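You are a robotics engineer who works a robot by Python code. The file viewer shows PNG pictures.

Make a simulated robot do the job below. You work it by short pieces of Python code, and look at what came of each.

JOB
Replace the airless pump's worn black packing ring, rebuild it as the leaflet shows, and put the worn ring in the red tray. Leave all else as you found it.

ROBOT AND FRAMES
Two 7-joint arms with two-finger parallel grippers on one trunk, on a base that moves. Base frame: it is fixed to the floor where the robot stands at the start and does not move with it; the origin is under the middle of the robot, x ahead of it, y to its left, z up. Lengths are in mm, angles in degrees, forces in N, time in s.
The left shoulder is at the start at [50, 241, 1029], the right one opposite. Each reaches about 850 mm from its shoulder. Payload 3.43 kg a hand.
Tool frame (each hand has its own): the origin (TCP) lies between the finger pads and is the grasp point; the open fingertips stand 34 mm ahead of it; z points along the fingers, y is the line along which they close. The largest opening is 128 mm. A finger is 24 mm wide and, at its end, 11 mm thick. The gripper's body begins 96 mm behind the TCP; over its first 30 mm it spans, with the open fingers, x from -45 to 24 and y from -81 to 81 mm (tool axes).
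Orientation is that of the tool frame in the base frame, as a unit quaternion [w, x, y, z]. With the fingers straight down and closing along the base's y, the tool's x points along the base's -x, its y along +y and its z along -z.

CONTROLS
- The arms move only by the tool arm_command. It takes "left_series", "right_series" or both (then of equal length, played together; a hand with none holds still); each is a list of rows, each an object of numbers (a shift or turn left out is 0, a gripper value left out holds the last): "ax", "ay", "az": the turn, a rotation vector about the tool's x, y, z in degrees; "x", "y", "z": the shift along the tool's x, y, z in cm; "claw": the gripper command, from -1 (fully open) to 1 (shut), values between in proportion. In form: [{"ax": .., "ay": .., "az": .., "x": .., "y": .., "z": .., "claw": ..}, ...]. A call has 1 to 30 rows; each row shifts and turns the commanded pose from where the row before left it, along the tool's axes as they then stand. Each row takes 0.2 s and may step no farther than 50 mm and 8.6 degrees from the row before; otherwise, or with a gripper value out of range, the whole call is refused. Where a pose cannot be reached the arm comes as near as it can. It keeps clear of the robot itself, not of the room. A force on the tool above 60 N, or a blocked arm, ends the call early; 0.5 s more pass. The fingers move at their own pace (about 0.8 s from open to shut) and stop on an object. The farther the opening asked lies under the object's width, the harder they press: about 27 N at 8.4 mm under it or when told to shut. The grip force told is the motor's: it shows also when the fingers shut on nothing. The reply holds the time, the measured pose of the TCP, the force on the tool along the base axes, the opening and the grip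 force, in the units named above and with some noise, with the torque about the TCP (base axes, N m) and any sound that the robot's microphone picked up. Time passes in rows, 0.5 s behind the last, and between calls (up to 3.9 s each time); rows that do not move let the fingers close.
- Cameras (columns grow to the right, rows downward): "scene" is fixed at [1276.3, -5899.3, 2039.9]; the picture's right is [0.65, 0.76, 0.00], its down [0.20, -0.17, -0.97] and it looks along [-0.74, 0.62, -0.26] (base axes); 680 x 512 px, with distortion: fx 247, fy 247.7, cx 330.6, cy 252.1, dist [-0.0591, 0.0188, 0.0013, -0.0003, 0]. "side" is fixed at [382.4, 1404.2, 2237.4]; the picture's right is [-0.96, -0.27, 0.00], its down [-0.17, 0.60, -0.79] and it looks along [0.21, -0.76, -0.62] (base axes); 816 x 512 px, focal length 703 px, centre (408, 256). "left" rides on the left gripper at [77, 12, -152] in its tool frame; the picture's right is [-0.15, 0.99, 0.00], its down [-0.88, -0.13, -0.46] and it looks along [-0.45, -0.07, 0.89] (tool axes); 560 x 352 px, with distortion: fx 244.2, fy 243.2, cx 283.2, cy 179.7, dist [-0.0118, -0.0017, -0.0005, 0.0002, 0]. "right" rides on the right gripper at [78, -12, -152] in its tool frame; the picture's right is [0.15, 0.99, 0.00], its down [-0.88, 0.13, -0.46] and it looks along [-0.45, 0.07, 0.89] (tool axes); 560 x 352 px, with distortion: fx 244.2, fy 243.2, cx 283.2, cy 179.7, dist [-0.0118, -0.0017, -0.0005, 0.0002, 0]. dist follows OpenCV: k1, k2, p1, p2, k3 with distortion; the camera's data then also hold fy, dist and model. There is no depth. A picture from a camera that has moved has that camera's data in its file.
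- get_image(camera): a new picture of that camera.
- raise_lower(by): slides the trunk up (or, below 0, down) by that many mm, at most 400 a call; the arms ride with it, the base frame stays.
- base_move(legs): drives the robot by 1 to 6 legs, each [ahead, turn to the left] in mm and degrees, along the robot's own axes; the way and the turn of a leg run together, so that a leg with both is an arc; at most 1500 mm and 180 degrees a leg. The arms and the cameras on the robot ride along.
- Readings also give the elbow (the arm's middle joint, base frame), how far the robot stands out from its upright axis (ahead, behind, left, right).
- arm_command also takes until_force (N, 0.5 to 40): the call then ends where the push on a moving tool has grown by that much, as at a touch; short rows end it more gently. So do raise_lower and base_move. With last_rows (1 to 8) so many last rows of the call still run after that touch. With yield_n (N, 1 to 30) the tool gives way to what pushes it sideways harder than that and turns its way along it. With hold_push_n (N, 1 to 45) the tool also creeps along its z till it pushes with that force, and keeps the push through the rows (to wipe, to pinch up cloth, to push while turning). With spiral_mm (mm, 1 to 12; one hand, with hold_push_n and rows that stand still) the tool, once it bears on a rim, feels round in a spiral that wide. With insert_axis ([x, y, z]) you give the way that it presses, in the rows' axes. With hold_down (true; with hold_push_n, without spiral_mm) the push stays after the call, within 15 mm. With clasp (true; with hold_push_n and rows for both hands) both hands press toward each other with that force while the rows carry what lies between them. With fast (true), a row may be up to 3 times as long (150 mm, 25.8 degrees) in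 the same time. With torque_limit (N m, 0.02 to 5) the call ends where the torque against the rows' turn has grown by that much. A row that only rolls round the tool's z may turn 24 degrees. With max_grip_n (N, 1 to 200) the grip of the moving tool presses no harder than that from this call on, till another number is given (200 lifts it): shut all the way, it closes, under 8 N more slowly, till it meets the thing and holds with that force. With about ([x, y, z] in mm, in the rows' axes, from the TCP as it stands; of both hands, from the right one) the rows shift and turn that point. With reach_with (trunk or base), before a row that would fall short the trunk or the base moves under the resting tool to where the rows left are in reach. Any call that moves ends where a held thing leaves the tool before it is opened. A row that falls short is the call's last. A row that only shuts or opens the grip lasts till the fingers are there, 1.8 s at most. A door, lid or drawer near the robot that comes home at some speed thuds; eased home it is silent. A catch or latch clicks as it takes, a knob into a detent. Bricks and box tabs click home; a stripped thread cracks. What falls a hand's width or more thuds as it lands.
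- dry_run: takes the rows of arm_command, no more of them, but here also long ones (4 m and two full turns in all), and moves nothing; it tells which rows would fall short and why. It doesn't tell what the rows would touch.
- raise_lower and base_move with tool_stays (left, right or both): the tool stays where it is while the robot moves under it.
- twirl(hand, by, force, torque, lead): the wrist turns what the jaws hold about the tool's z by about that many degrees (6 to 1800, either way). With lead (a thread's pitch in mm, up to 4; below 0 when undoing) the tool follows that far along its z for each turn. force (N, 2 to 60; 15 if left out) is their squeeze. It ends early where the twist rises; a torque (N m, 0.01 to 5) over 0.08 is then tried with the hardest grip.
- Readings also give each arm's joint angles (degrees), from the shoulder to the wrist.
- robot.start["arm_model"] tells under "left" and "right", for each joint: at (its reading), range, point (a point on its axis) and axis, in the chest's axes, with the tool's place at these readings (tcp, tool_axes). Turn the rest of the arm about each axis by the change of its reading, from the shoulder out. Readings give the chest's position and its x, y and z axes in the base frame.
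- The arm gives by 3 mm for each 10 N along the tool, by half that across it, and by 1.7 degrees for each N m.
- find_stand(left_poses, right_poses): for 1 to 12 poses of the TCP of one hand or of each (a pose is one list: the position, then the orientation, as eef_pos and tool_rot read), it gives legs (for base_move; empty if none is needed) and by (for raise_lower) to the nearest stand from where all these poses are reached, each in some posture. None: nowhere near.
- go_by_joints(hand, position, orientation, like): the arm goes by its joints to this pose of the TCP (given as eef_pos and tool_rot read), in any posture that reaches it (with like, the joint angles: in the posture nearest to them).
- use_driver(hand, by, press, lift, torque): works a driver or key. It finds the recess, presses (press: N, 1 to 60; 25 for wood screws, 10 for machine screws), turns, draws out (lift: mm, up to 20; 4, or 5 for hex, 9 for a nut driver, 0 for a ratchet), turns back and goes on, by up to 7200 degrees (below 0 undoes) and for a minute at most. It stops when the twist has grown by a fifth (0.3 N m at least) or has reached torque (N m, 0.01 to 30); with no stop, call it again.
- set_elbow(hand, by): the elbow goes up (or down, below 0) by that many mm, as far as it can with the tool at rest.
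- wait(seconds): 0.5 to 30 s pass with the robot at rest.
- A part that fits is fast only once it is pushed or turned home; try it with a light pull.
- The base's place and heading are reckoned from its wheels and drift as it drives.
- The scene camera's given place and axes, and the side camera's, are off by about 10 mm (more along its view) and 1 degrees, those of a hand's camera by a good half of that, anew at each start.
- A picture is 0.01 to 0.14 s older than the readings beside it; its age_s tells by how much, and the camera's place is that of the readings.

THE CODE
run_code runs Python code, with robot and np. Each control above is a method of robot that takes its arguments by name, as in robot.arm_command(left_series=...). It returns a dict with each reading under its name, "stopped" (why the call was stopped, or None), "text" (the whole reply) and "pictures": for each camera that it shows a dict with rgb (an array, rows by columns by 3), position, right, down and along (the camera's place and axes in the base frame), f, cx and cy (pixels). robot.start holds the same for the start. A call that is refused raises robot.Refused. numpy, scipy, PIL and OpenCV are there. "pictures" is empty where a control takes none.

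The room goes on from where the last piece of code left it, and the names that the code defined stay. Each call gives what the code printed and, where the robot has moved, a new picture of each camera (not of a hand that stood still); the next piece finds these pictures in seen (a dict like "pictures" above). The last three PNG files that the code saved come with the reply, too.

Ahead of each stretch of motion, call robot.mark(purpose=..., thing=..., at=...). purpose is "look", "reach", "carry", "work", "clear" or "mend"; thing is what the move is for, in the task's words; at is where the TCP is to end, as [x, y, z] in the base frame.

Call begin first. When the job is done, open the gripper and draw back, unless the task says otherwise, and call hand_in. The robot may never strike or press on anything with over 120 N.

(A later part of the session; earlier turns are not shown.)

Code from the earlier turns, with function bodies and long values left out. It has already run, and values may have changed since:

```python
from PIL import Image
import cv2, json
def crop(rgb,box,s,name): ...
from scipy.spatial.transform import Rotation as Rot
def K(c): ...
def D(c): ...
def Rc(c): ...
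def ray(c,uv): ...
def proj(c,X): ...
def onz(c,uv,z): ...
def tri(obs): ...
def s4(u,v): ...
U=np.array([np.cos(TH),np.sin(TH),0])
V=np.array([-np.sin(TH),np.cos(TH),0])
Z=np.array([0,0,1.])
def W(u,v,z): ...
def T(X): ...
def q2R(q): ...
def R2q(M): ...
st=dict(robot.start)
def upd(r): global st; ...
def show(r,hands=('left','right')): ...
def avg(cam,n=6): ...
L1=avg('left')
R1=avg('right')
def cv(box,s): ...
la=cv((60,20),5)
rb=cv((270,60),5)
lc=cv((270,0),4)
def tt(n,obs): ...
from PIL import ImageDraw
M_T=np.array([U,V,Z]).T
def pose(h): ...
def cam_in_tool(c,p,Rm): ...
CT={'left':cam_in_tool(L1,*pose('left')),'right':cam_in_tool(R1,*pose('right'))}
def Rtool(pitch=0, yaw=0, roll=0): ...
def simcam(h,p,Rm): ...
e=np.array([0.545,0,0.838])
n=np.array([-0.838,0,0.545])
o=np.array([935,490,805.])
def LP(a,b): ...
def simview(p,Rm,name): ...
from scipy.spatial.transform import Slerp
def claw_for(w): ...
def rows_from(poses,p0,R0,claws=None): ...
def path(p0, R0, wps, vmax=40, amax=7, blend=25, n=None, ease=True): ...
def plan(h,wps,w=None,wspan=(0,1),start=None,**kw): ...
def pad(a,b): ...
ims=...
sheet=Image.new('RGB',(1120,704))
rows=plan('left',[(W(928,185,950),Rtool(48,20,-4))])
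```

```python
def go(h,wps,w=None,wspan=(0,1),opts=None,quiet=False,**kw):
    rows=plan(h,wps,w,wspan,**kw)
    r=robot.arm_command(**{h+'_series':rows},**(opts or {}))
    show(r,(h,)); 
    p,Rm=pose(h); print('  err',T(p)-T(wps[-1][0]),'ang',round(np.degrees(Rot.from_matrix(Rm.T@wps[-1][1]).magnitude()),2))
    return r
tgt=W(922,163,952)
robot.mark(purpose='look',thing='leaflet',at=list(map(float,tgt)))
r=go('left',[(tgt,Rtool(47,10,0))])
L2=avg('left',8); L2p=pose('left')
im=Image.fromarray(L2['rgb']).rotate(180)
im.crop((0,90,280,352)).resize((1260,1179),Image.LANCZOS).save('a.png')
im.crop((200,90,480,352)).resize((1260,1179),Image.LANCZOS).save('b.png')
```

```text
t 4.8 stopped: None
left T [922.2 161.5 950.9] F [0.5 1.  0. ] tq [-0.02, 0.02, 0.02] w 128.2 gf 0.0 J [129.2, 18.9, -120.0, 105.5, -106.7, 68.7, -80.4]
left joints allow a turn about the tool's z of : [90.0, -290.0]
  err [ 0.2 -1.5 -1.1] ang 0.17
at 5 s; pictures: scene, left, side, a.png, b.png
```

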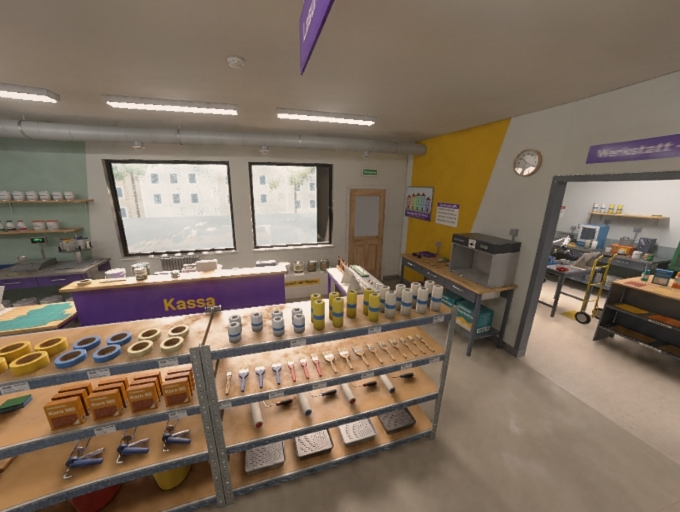

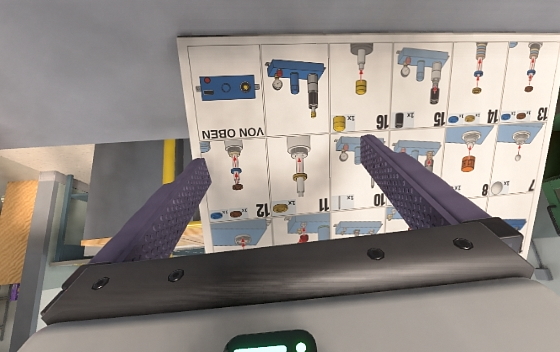

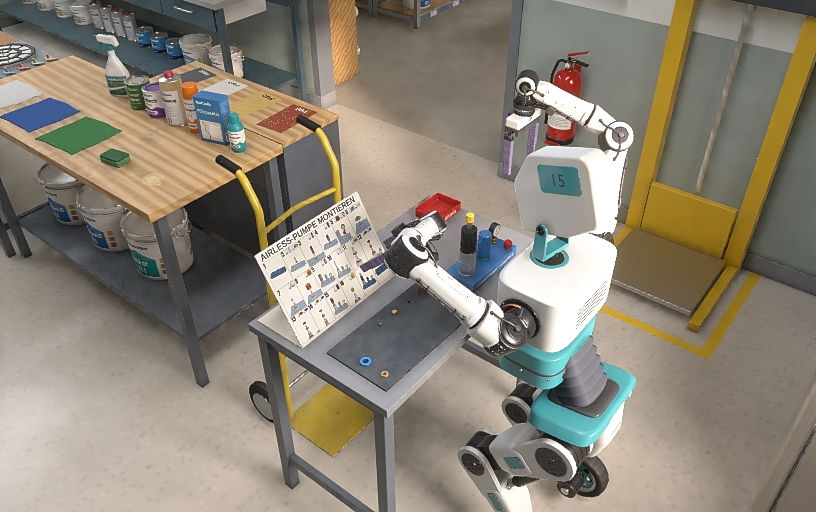

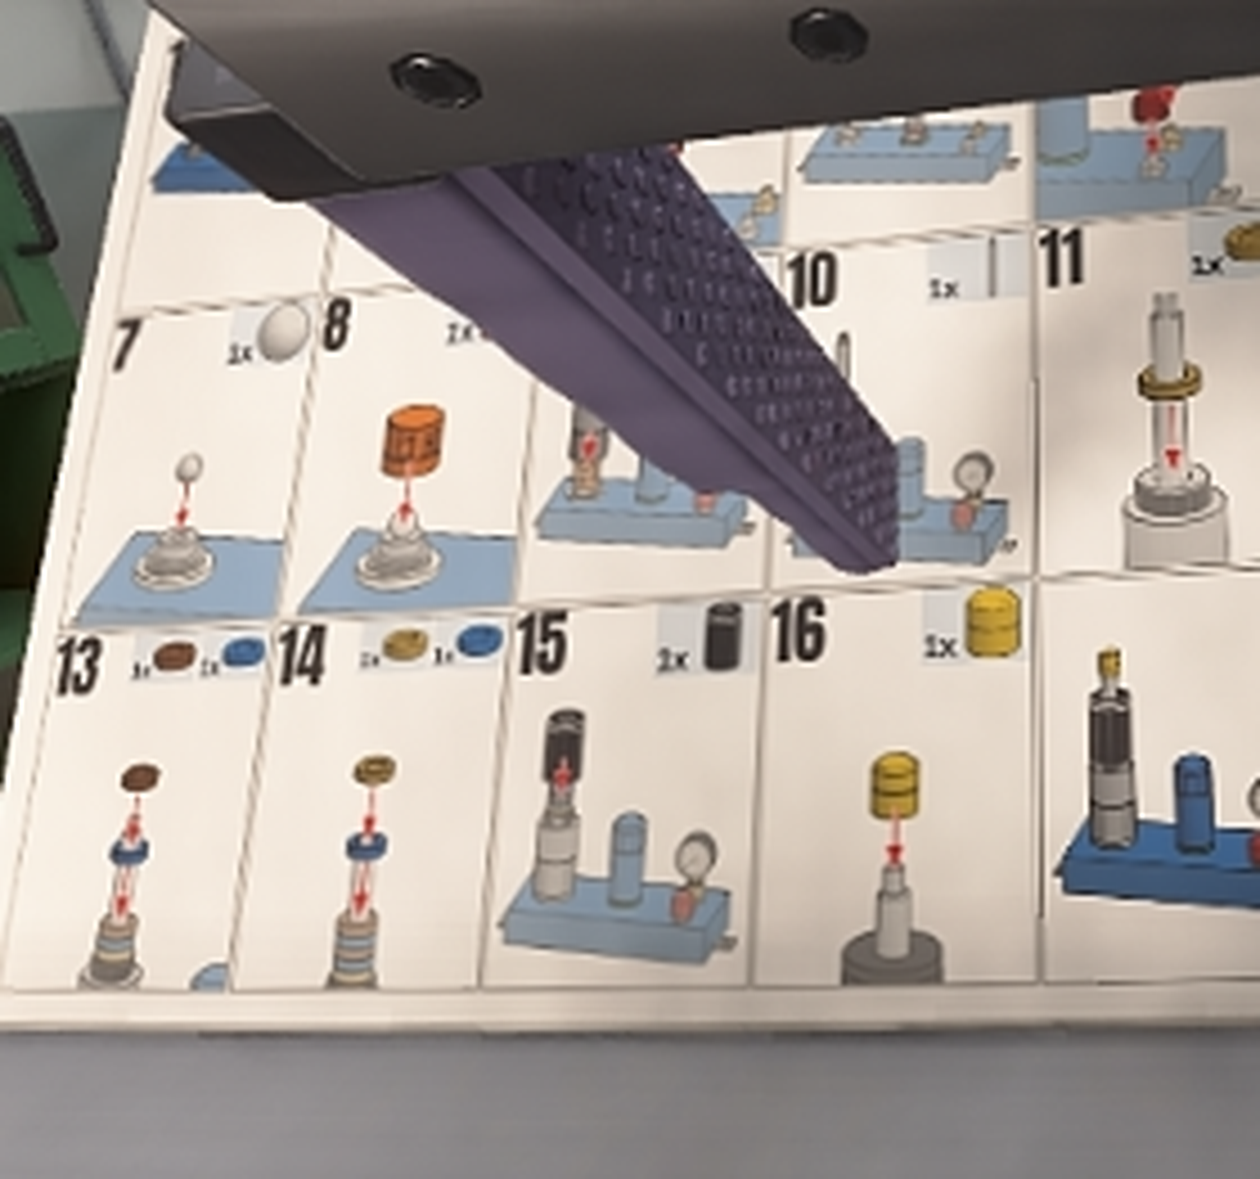

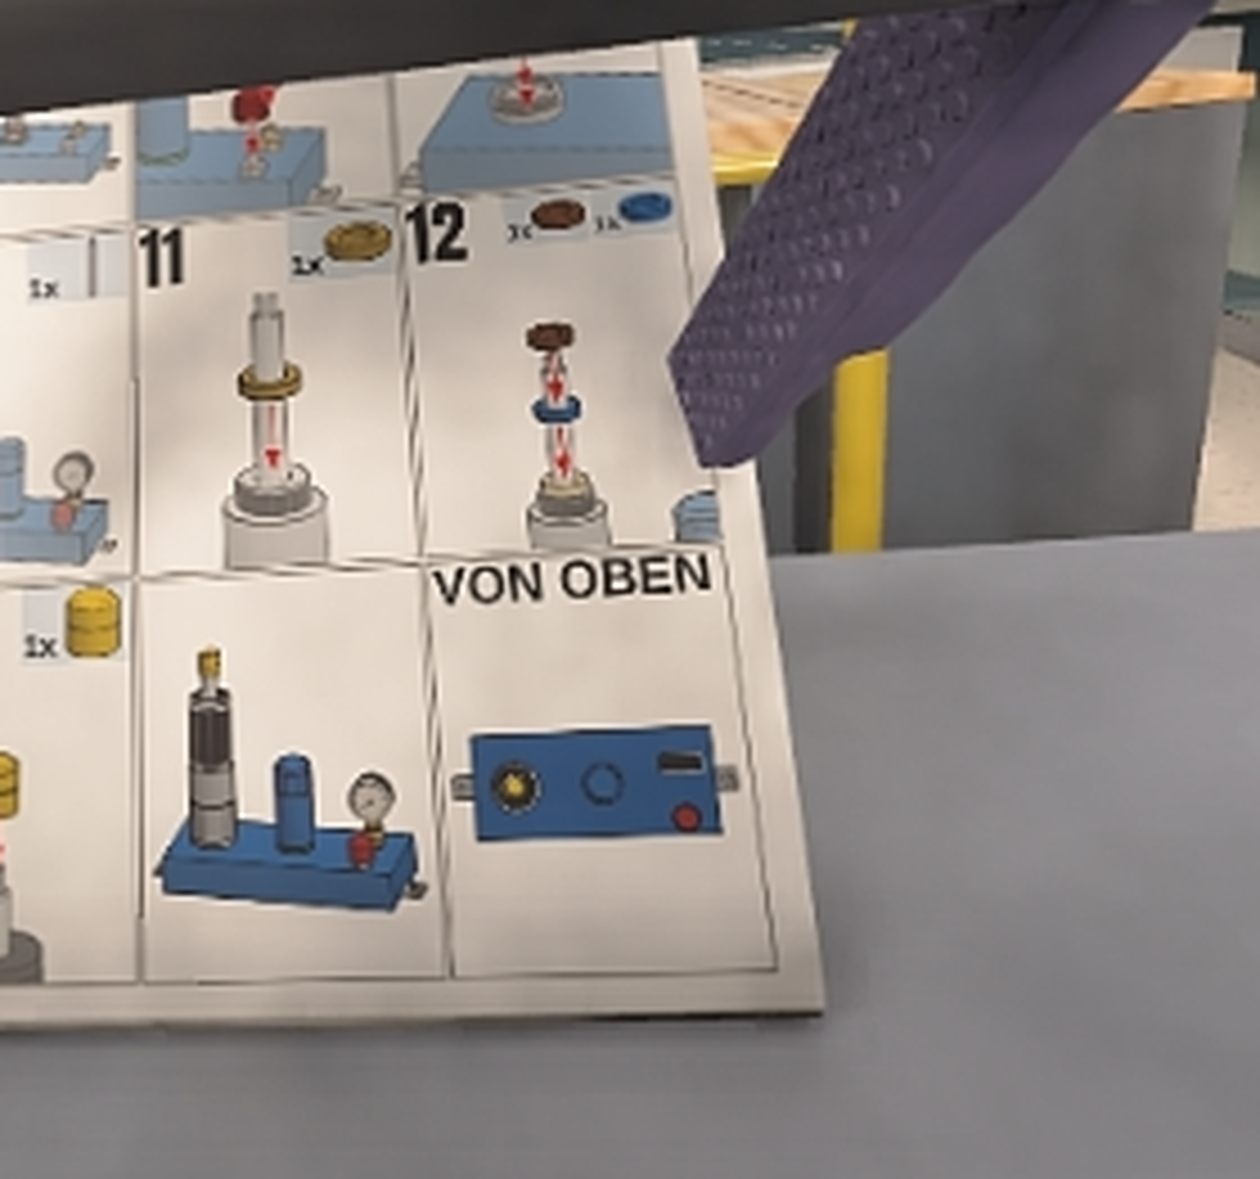

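```python
L2=avg('left',20)
im=Image.fromarray(L2['rgb']).rotate(180)
im.crop((105,215,275,315)).resize((1530,900),Image.BICUBIC).save('a.png')
im.crop((225,100,365,220)).resize((1260,1080),Image.BICUBIC).save('b.png')
im.crop((0,220,120,315)).resize((1200,950),Image.BICUBIC).save('c.png')
```

```text
at 5 s; pictures: a.png, b.png, c.png
```

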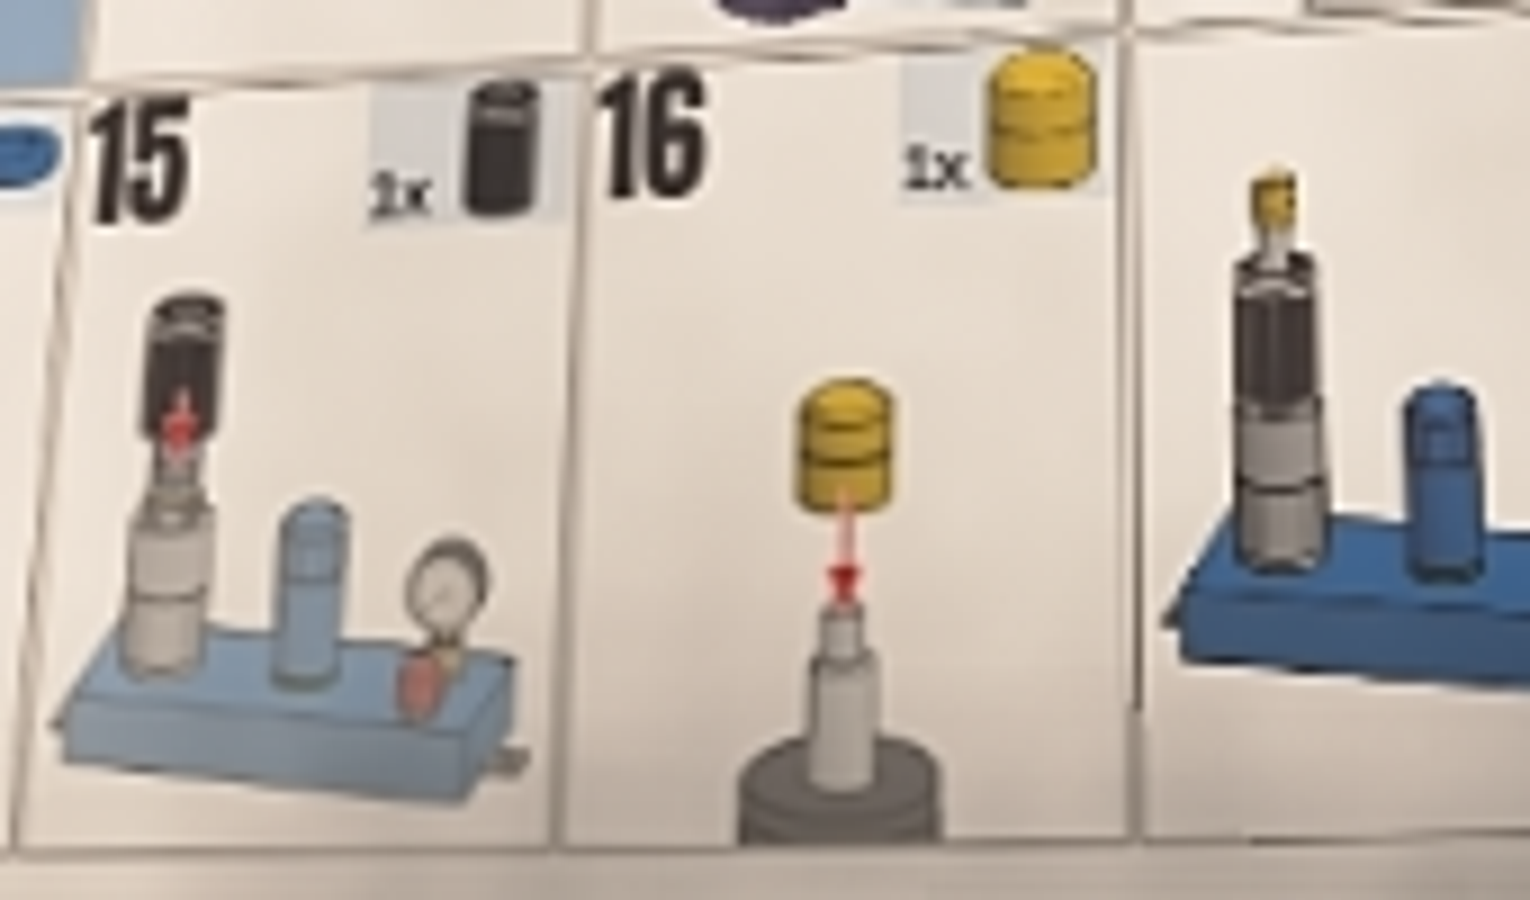

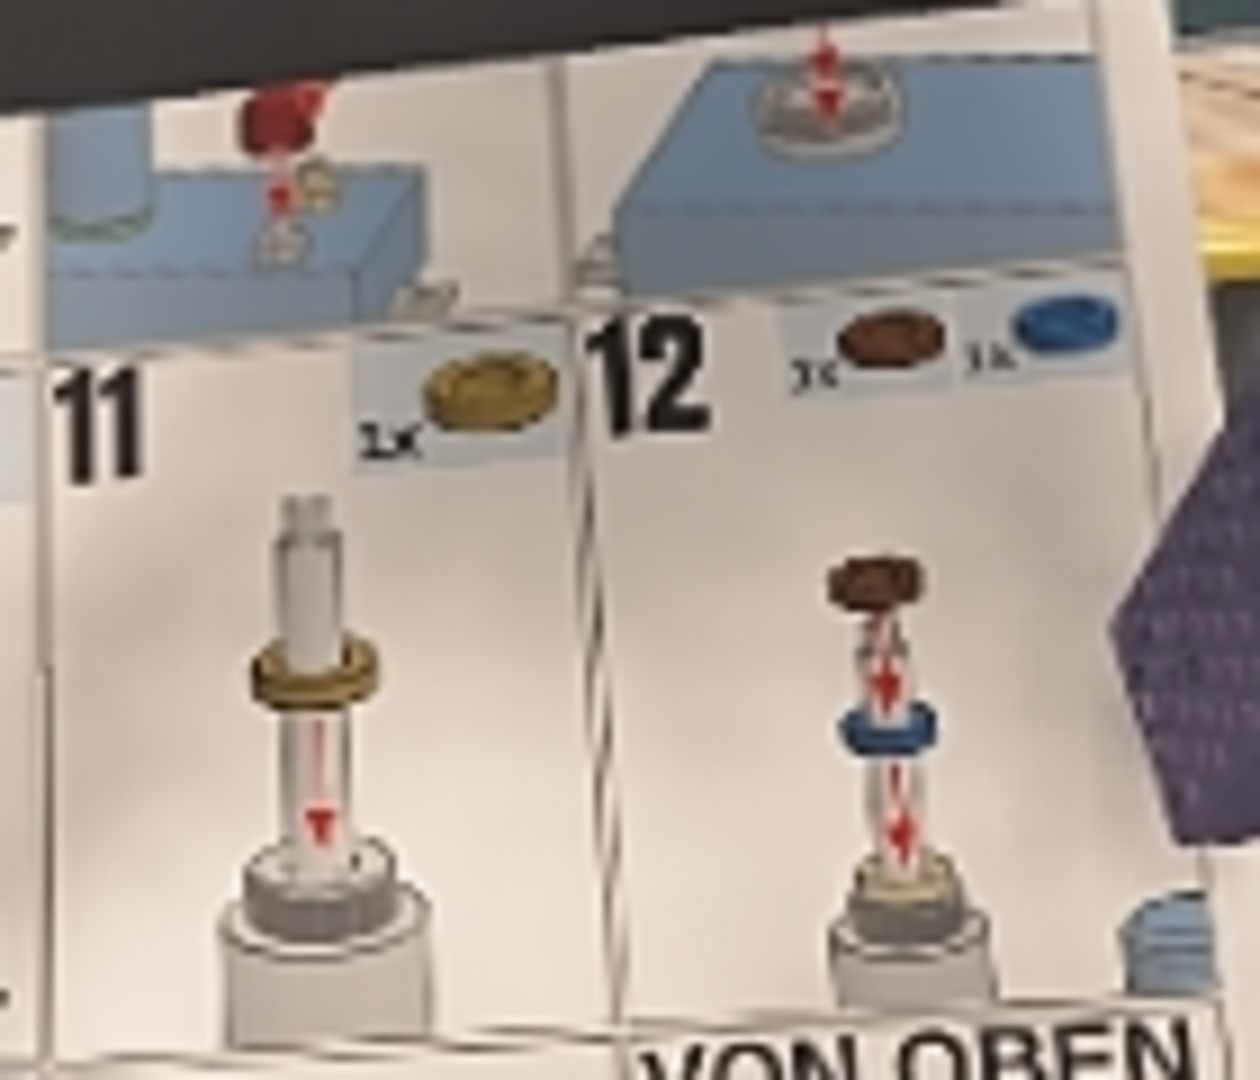

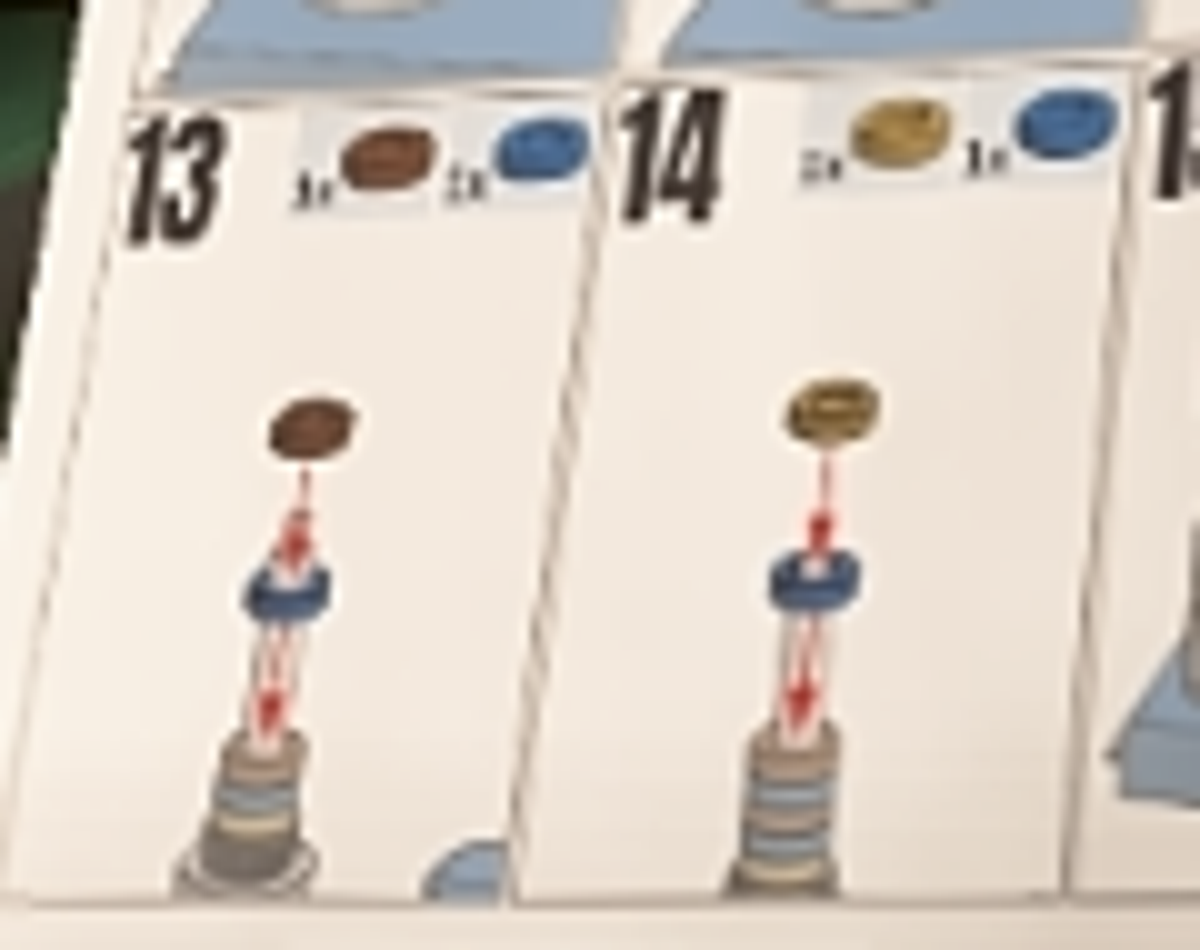

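```python
robot.mark(purpose='reach',thing='yellow cap of the pump',at=list(map(float,W(741,-38,1125))))
r=robot.raise_lower(by=185,tool_stays='right'); show(r)
rows=plan('left',[(W(741,-38,1128),Rtool(0,0,0))],w=56)
print(len(rows)); print(robot.dry_run(left_series=rows)['text'])
```

```text
t 8.2 stopped: None
left T [ 924.   162.8 1137.3] F [ 0.3 -0.3  0.1] tq [0.0, -0.03, -0.02] w 128.2 gf 0.1 J [129.1, 18.9, -119.7, 105.2, -106.6, 68.9, -80.8]
right T [ 723.5 -275.7 1157.2] F [-0.5  0.3 -0.6] tq [-0.01, -0.02, -0.02] w 128.0 gf 0.0 J [-14.2, 124.6, 29.2, 109.5, -54.7, 89.0, -147.6]
9
every row is in reach
at 8 s; pictures: scene, left, side
```

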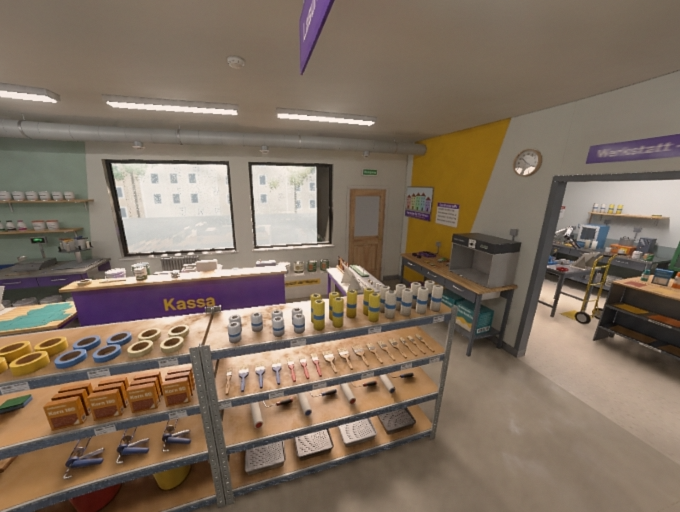

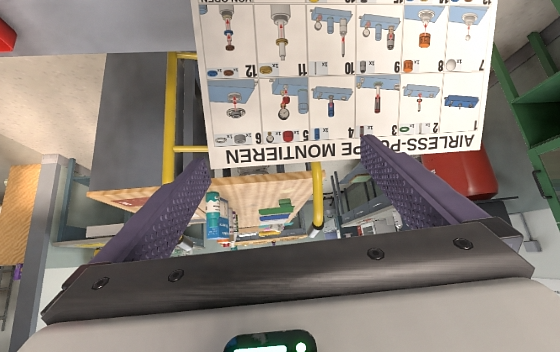

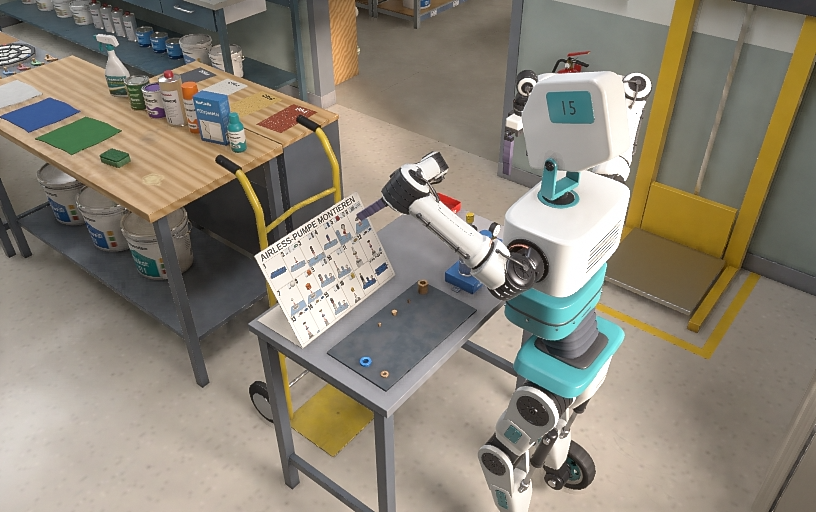

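```python
L3=avg('left',10); L3p=pose('left')
im=Image.fromarray(L3['rgb']).rotate(180)
im.crop((55,175,375,352)).resize((1600,885),Image.LANCZOS).save('a.png')
r=go('left',[(W(741,-38,1128),Rtool(0,0,0))],w=56)
L4=avg('left',10); L4p=pose('left'); R4=avg('right',10); R4p=pose('right')
crop(L4['rgb'],(170,40,390,240),5,'b.png')
crop(R4['rgb'],(380,90,560,240),6,'c.png')
```

```text
t 10.5 stopped: None
left T [ 740.3  -39.4 1127.7] F [-0.1 -0.6  0.1] tq [-0.02, -0.03, 0.01] w 55.8 gf 0.0 J [119.5, -6.9, -97.1, 74.8, -58.8, 88.3, -100.3]
left joints allow a turn about the tool's z of : [70.0, -160.0]
  err [-0.7 -1.4 -0.3] ang 0.17
at 10 s; pictures: scene, left, side, a.png, b.png, c.png
```

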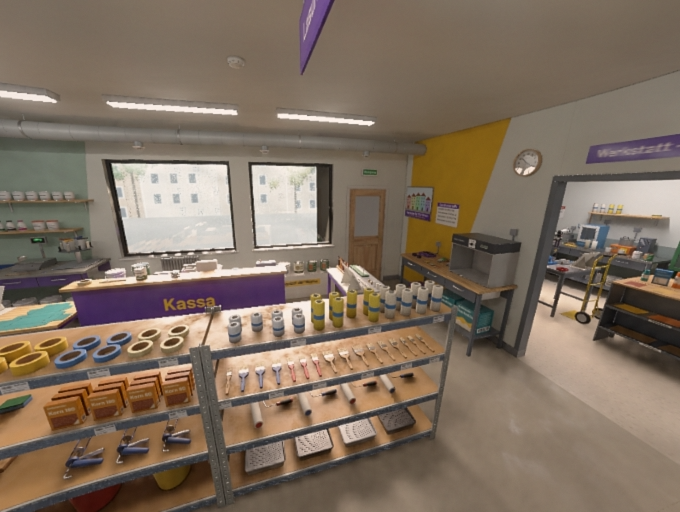

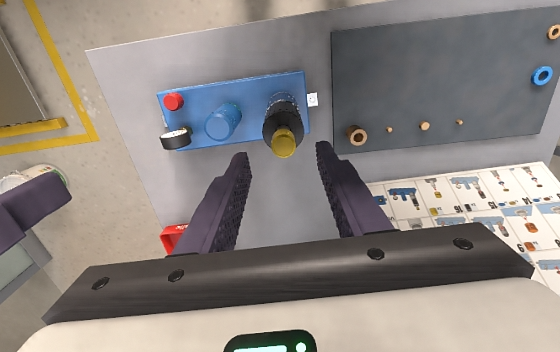

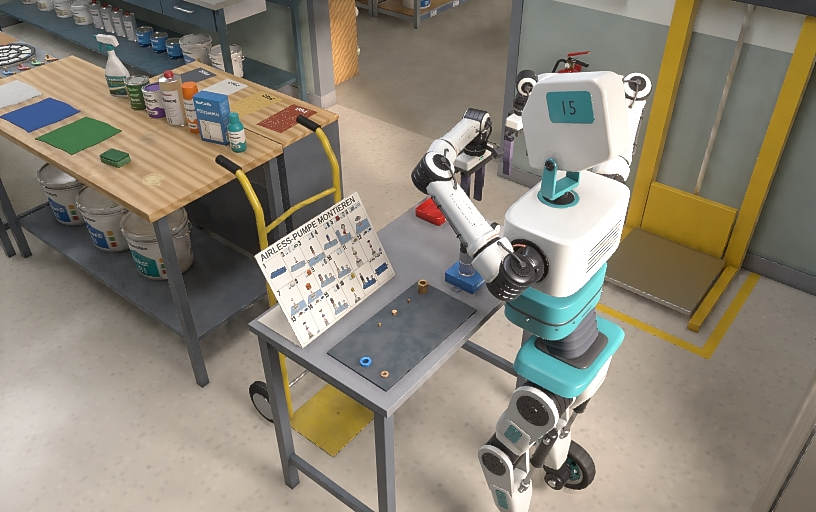

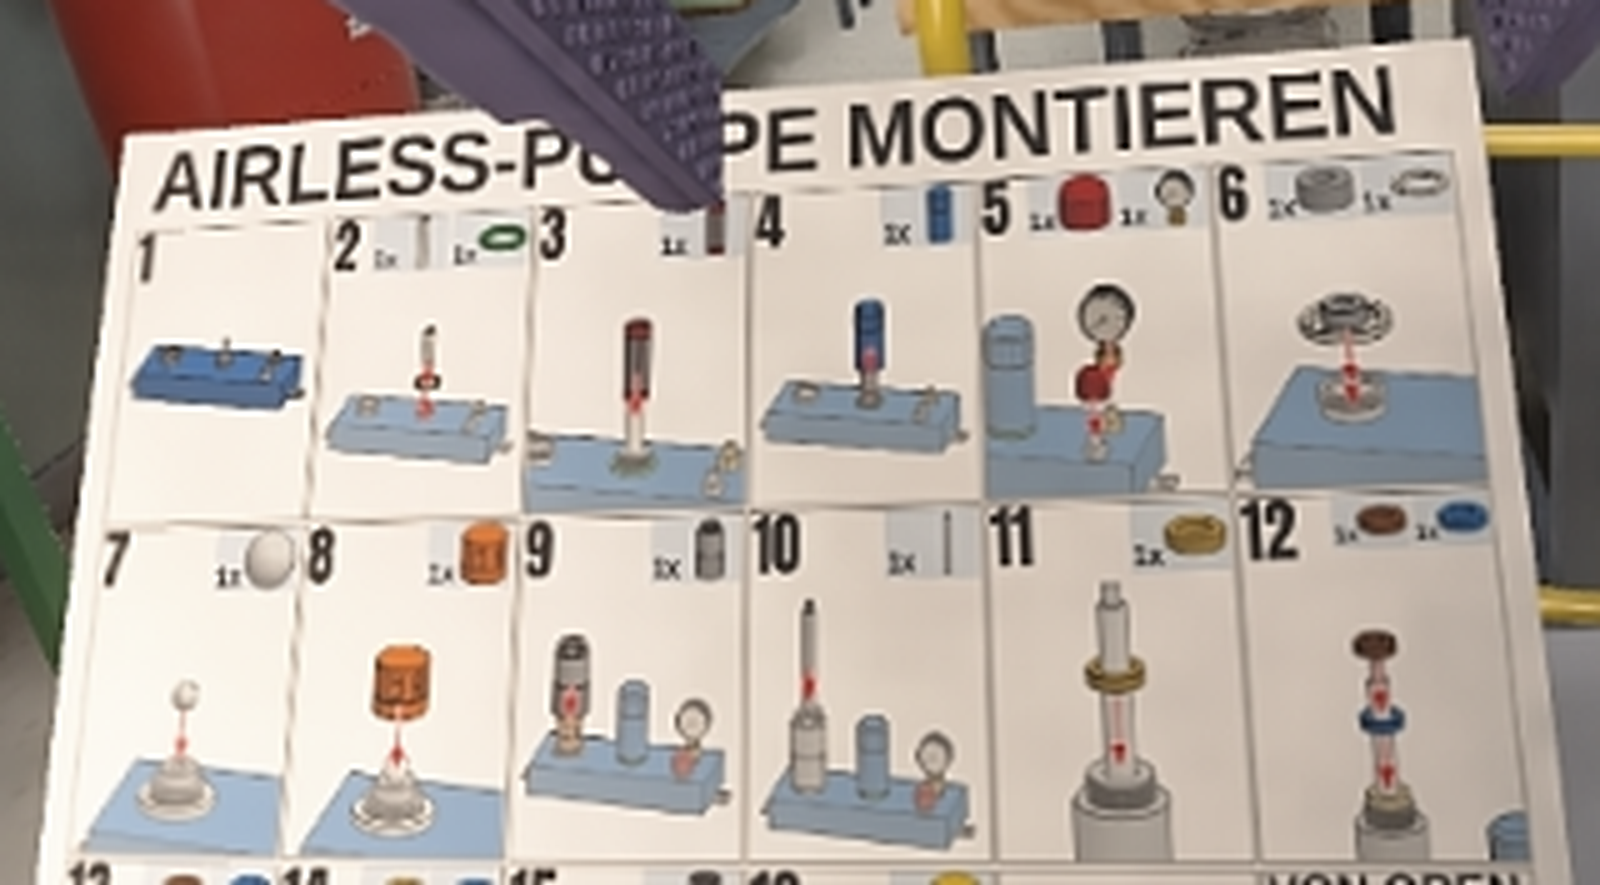

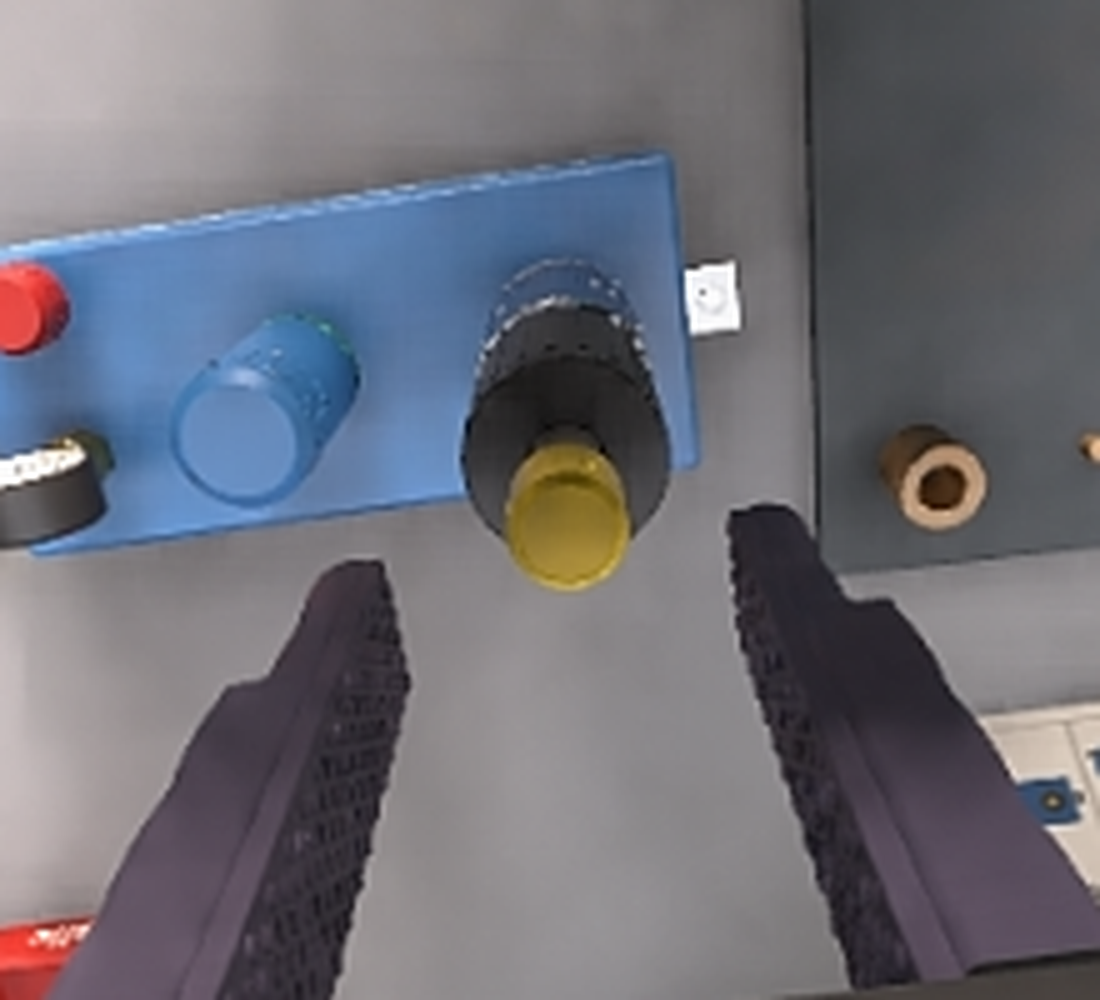

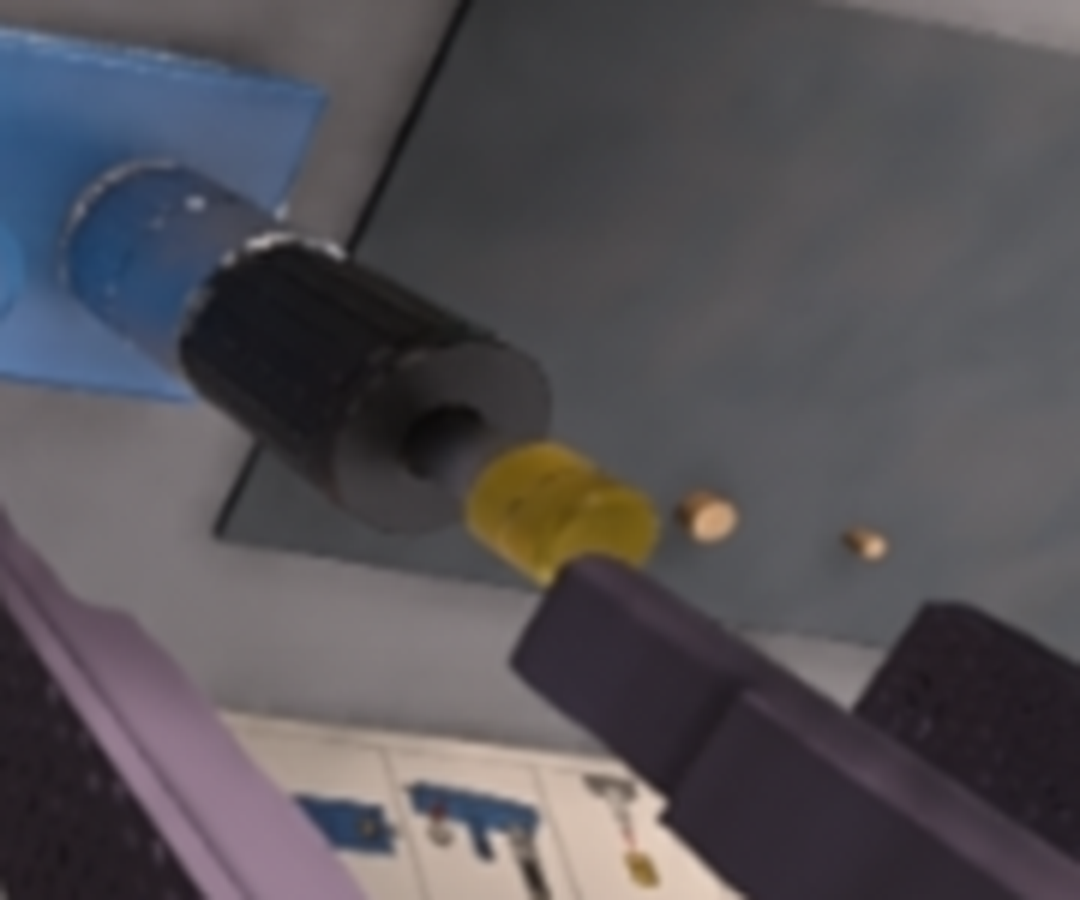

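```python
def patches(items,name,r=12,s=12,cols=5,gain=1.0):
    n=len(items);W_=2*r*s;sheet=Image.new('RGB',(cols*(W_+4),((n+cols-1)//cols)*(W_+4)),'white')
    for i,(lab,c,uv) in enumerate(items):
        A=np.array([[1/s,0,uv[0]-(W_/2-0.5)/s],[0,1/s,uv[1]-(W_/2-0.5)/s]])
        p=cv2.warpAffine(c['rgb'],A,(W_,W_),flags=cv2.INTER_CUBIC|cv2.WARP_INVERSE_MAP)
        p=(255*np.clip(p/255.,0,1)**(1/gain)).astype(np.uint8)
        im=Image.fromarray(p);d=ImageDraw.Draw(im);m=W_/2-0.5
        for a,b in(((-14,0),(-4,0)),((4,0),(14,0)),((0,-14),(0,-4)),((0,4),(0,14))): d.line([m+a[0],m+a[1],m+b[0],m+b[1]],fill=(0,255,0))
        d.text((2,2),f'{lab} {uv[0]:.1f},{uv[1]:.1f}',fill=(255,0,255)); sheet.paste(im,((i%cols)*(W_+4),(i//cols)*(W_+4)))
    sheet.save(name)
it=[]
for c,ps,w,n in((L1,None,128.2,'L1'),(L4,None,55.8,'L4')):
    cc=simcam('left',np.zeros(3),np.eye(3))
    for x in (12,-12):
        for y in (-1,1):
            it.append((f'{n} x{x} y{y}',c,proj(cc,[x,y*w/2,34])))
cc=simcam('right',np.zeros(3),np.eye(3))
for x in (12,-12):
    for y in (-1,1): it.append((f'R1 x{x} y{y}',R1,proj(cc,[x,y*64,34])))
patches(it,'a.png',cols=4,gain=1.6)
for c,p in((L2,L2p),(L3,L3p),(L4,L4p)): t,Rr=cam_in_tool(c,*p); print(t,(Rr*1000).ravel())
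for c,p in((R4,R4p),): t,Rr=cam_in_tool(c,*p); print(t,(Rr*1000).ravel())
a=[robot.get_image(camera='left')['pictures']['left'] for i in range(4)]
for c in a: print(c['position'],c['along']*1000)
```

```text
[  77.6   11.6 -150.6] [-147.8 -879.9 -451.7  989.  -131.3  -67.9    0.4 -456.7  889.6]
[  79.5   10.8 -152.2] [-146.7 -880.7 -450.5  989.2 -129.5  -68.9    2.3 -455.7  890.1]
[  78.    11.5 -150.8] [-146.  -880.7 -450.6  989.3 -130.5  -65.5   -1.1 -455.3  890.3]
[  77.1  -11.  -152.5] [ 146.6 -880.9 -450.1  989.2  130.8   66.1    0.7 -455.   890.5]
[ 599.4 -283.9 1278.7] [ 388.5 -233.2 -891.5]
[ 599.4 -283.9 1278.7] [ 388.5 -233.2 -891.5]
[ 599.4 -283.9 1278.7] [ 388.5 -233.2 -891.5]
[ 599.4 -283.9 1278.7] [ 388.5 -233.2 -891.5]
at 10 s; pictures: a.png
```

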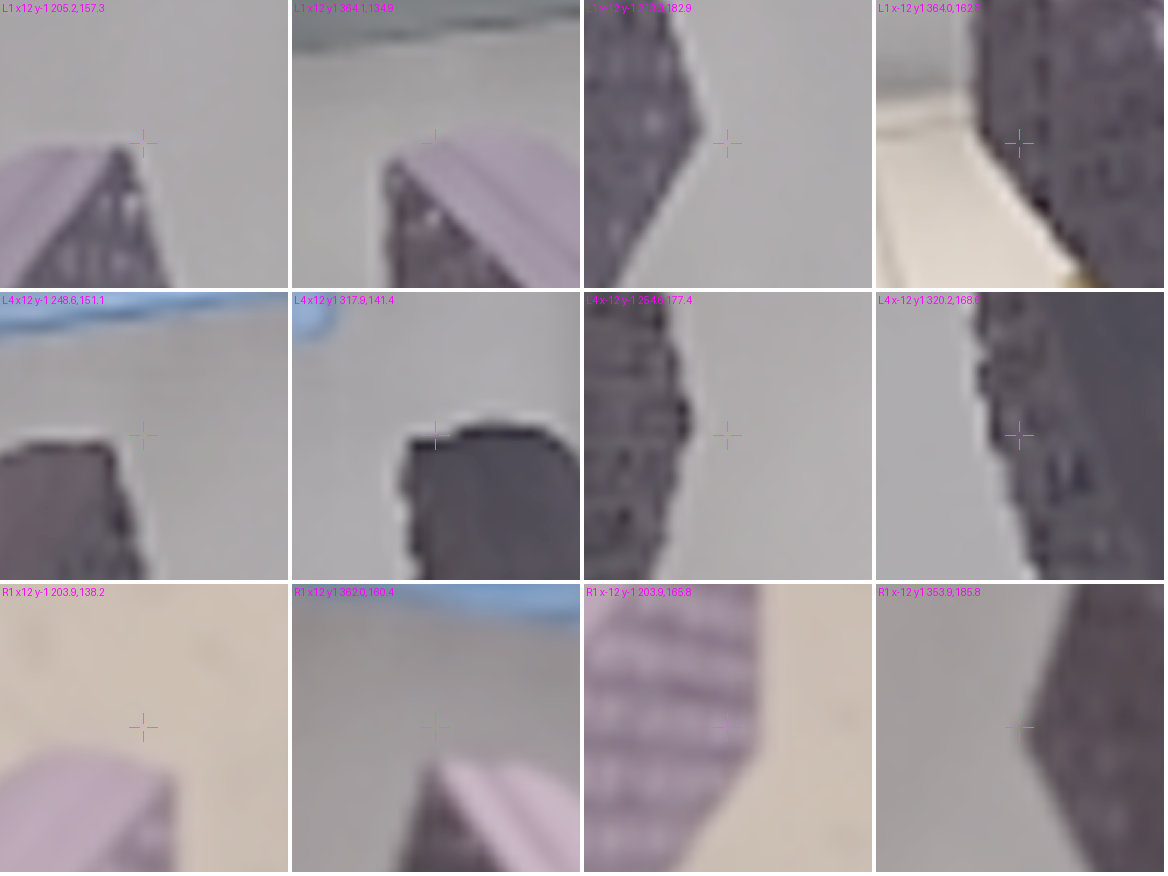

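```python
def mk(v): 
    M=np.array(v,float).T;u,s,vt=np.linalg.svd(M);return u@vt
NOM={'left':(np.array([77.6,11.5,-151.5]),mk([[-0.1468,0.9892,0],[-0.8806,-0.1307,-0.4557],[-0.4508,-0.0669,0.8901]])),
     'right':(np.array([77.6,-11.5,-151.5]),mk([[0.1468,0.9892,0],[-0.8806,0.1307,-0.4557],[-0.4508,0.0669,0.8901]]))}
def tool_of(c,h):
    t,Rr=NOM[h];Rm=Rc(c)@Rr.T;return np.array(c['position'])-Rm@t,Rm
views={'L1':(L1,'left'),'L2':(L2,'left'),'L3':(L3,'left'),'L4':(L4,'left'),'R1':(R1,'right'),'R4':(R4,'right')}
F={'tabNR':{'L1':(12,33),'L4':(85,51),'R1':(241,22)},
'matFR':{'L1':la(1037,586),'L4':(333.5,155.5),'R1':rb(728,597)},
'matNR':{'L1':(249.5,10),'L4':(331,31),'R1':rb(965,95)},
'matFL':{'L1':lc(810,457),'L4':(540,135)},
'p1':{'L1':lc(476,410),'L4':(461,122.5),'R1':rb(1274,605)},
'p2':{'L1':lc(336,426),'L4':(425.5,126.5),'R1':rb(1146,585)},
'p3':{'L1':lc(193,442),'L4':(390,130)},
'bush':{'L1':lc(56,469),'L4':(358,137)},
'red':{'L1':la(149,307),'L4':(171.5,102),'R1':rb(241,191)},
'filt':{'L4':(217,127.5),'R1':rb(504,392)},
'cap':{'L1':la(410,450),'L4':(283.4,146),'R1':rb(1046,602)},
'screw':{'L1':la(893,302),'L4':(311.5,98.5)},
'leafBR':{'L1':lc(63,675),'L2':(176,37)},
'leafBL':{'L1':lc(835,573),'L4':(545,162)},
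'g1':{'L2':(264,134),'L3':(252,3),'L1':lc(230,803),'L4':(392,220)},
'g2':{'L2':(329,133),'L3':(310,2.5)},
'g3':{'L2':(270,218),'L3':(262,76.5)},
'g4':{'L2':(329,210),'L3':(310,75)},
'g5':{'L2':(496,125),'L3':(445,0)},
'g6':{'L2':(488,197),'L3':(442,72)},
'b1':{'L2':(259,45),'L1':lc(203,672),'L4':(382,183)},
'b2':{'L2':(328,43.5),'L1':lc(324,657),'L4':(413,180)},
}
def showF(names,name):
    it=[(f'{n} {v}',views[v][0],uv) for n in names for v,uv in F[n].items()]
    patches(it,name,r=10,s=11,cols=7,gain=1.3)
ns=list(F); showF(ns[:12],'a.png'); showF(ns[12:],'b.png')
```

```text
at 10 s; pictures: a.png, b.png
```

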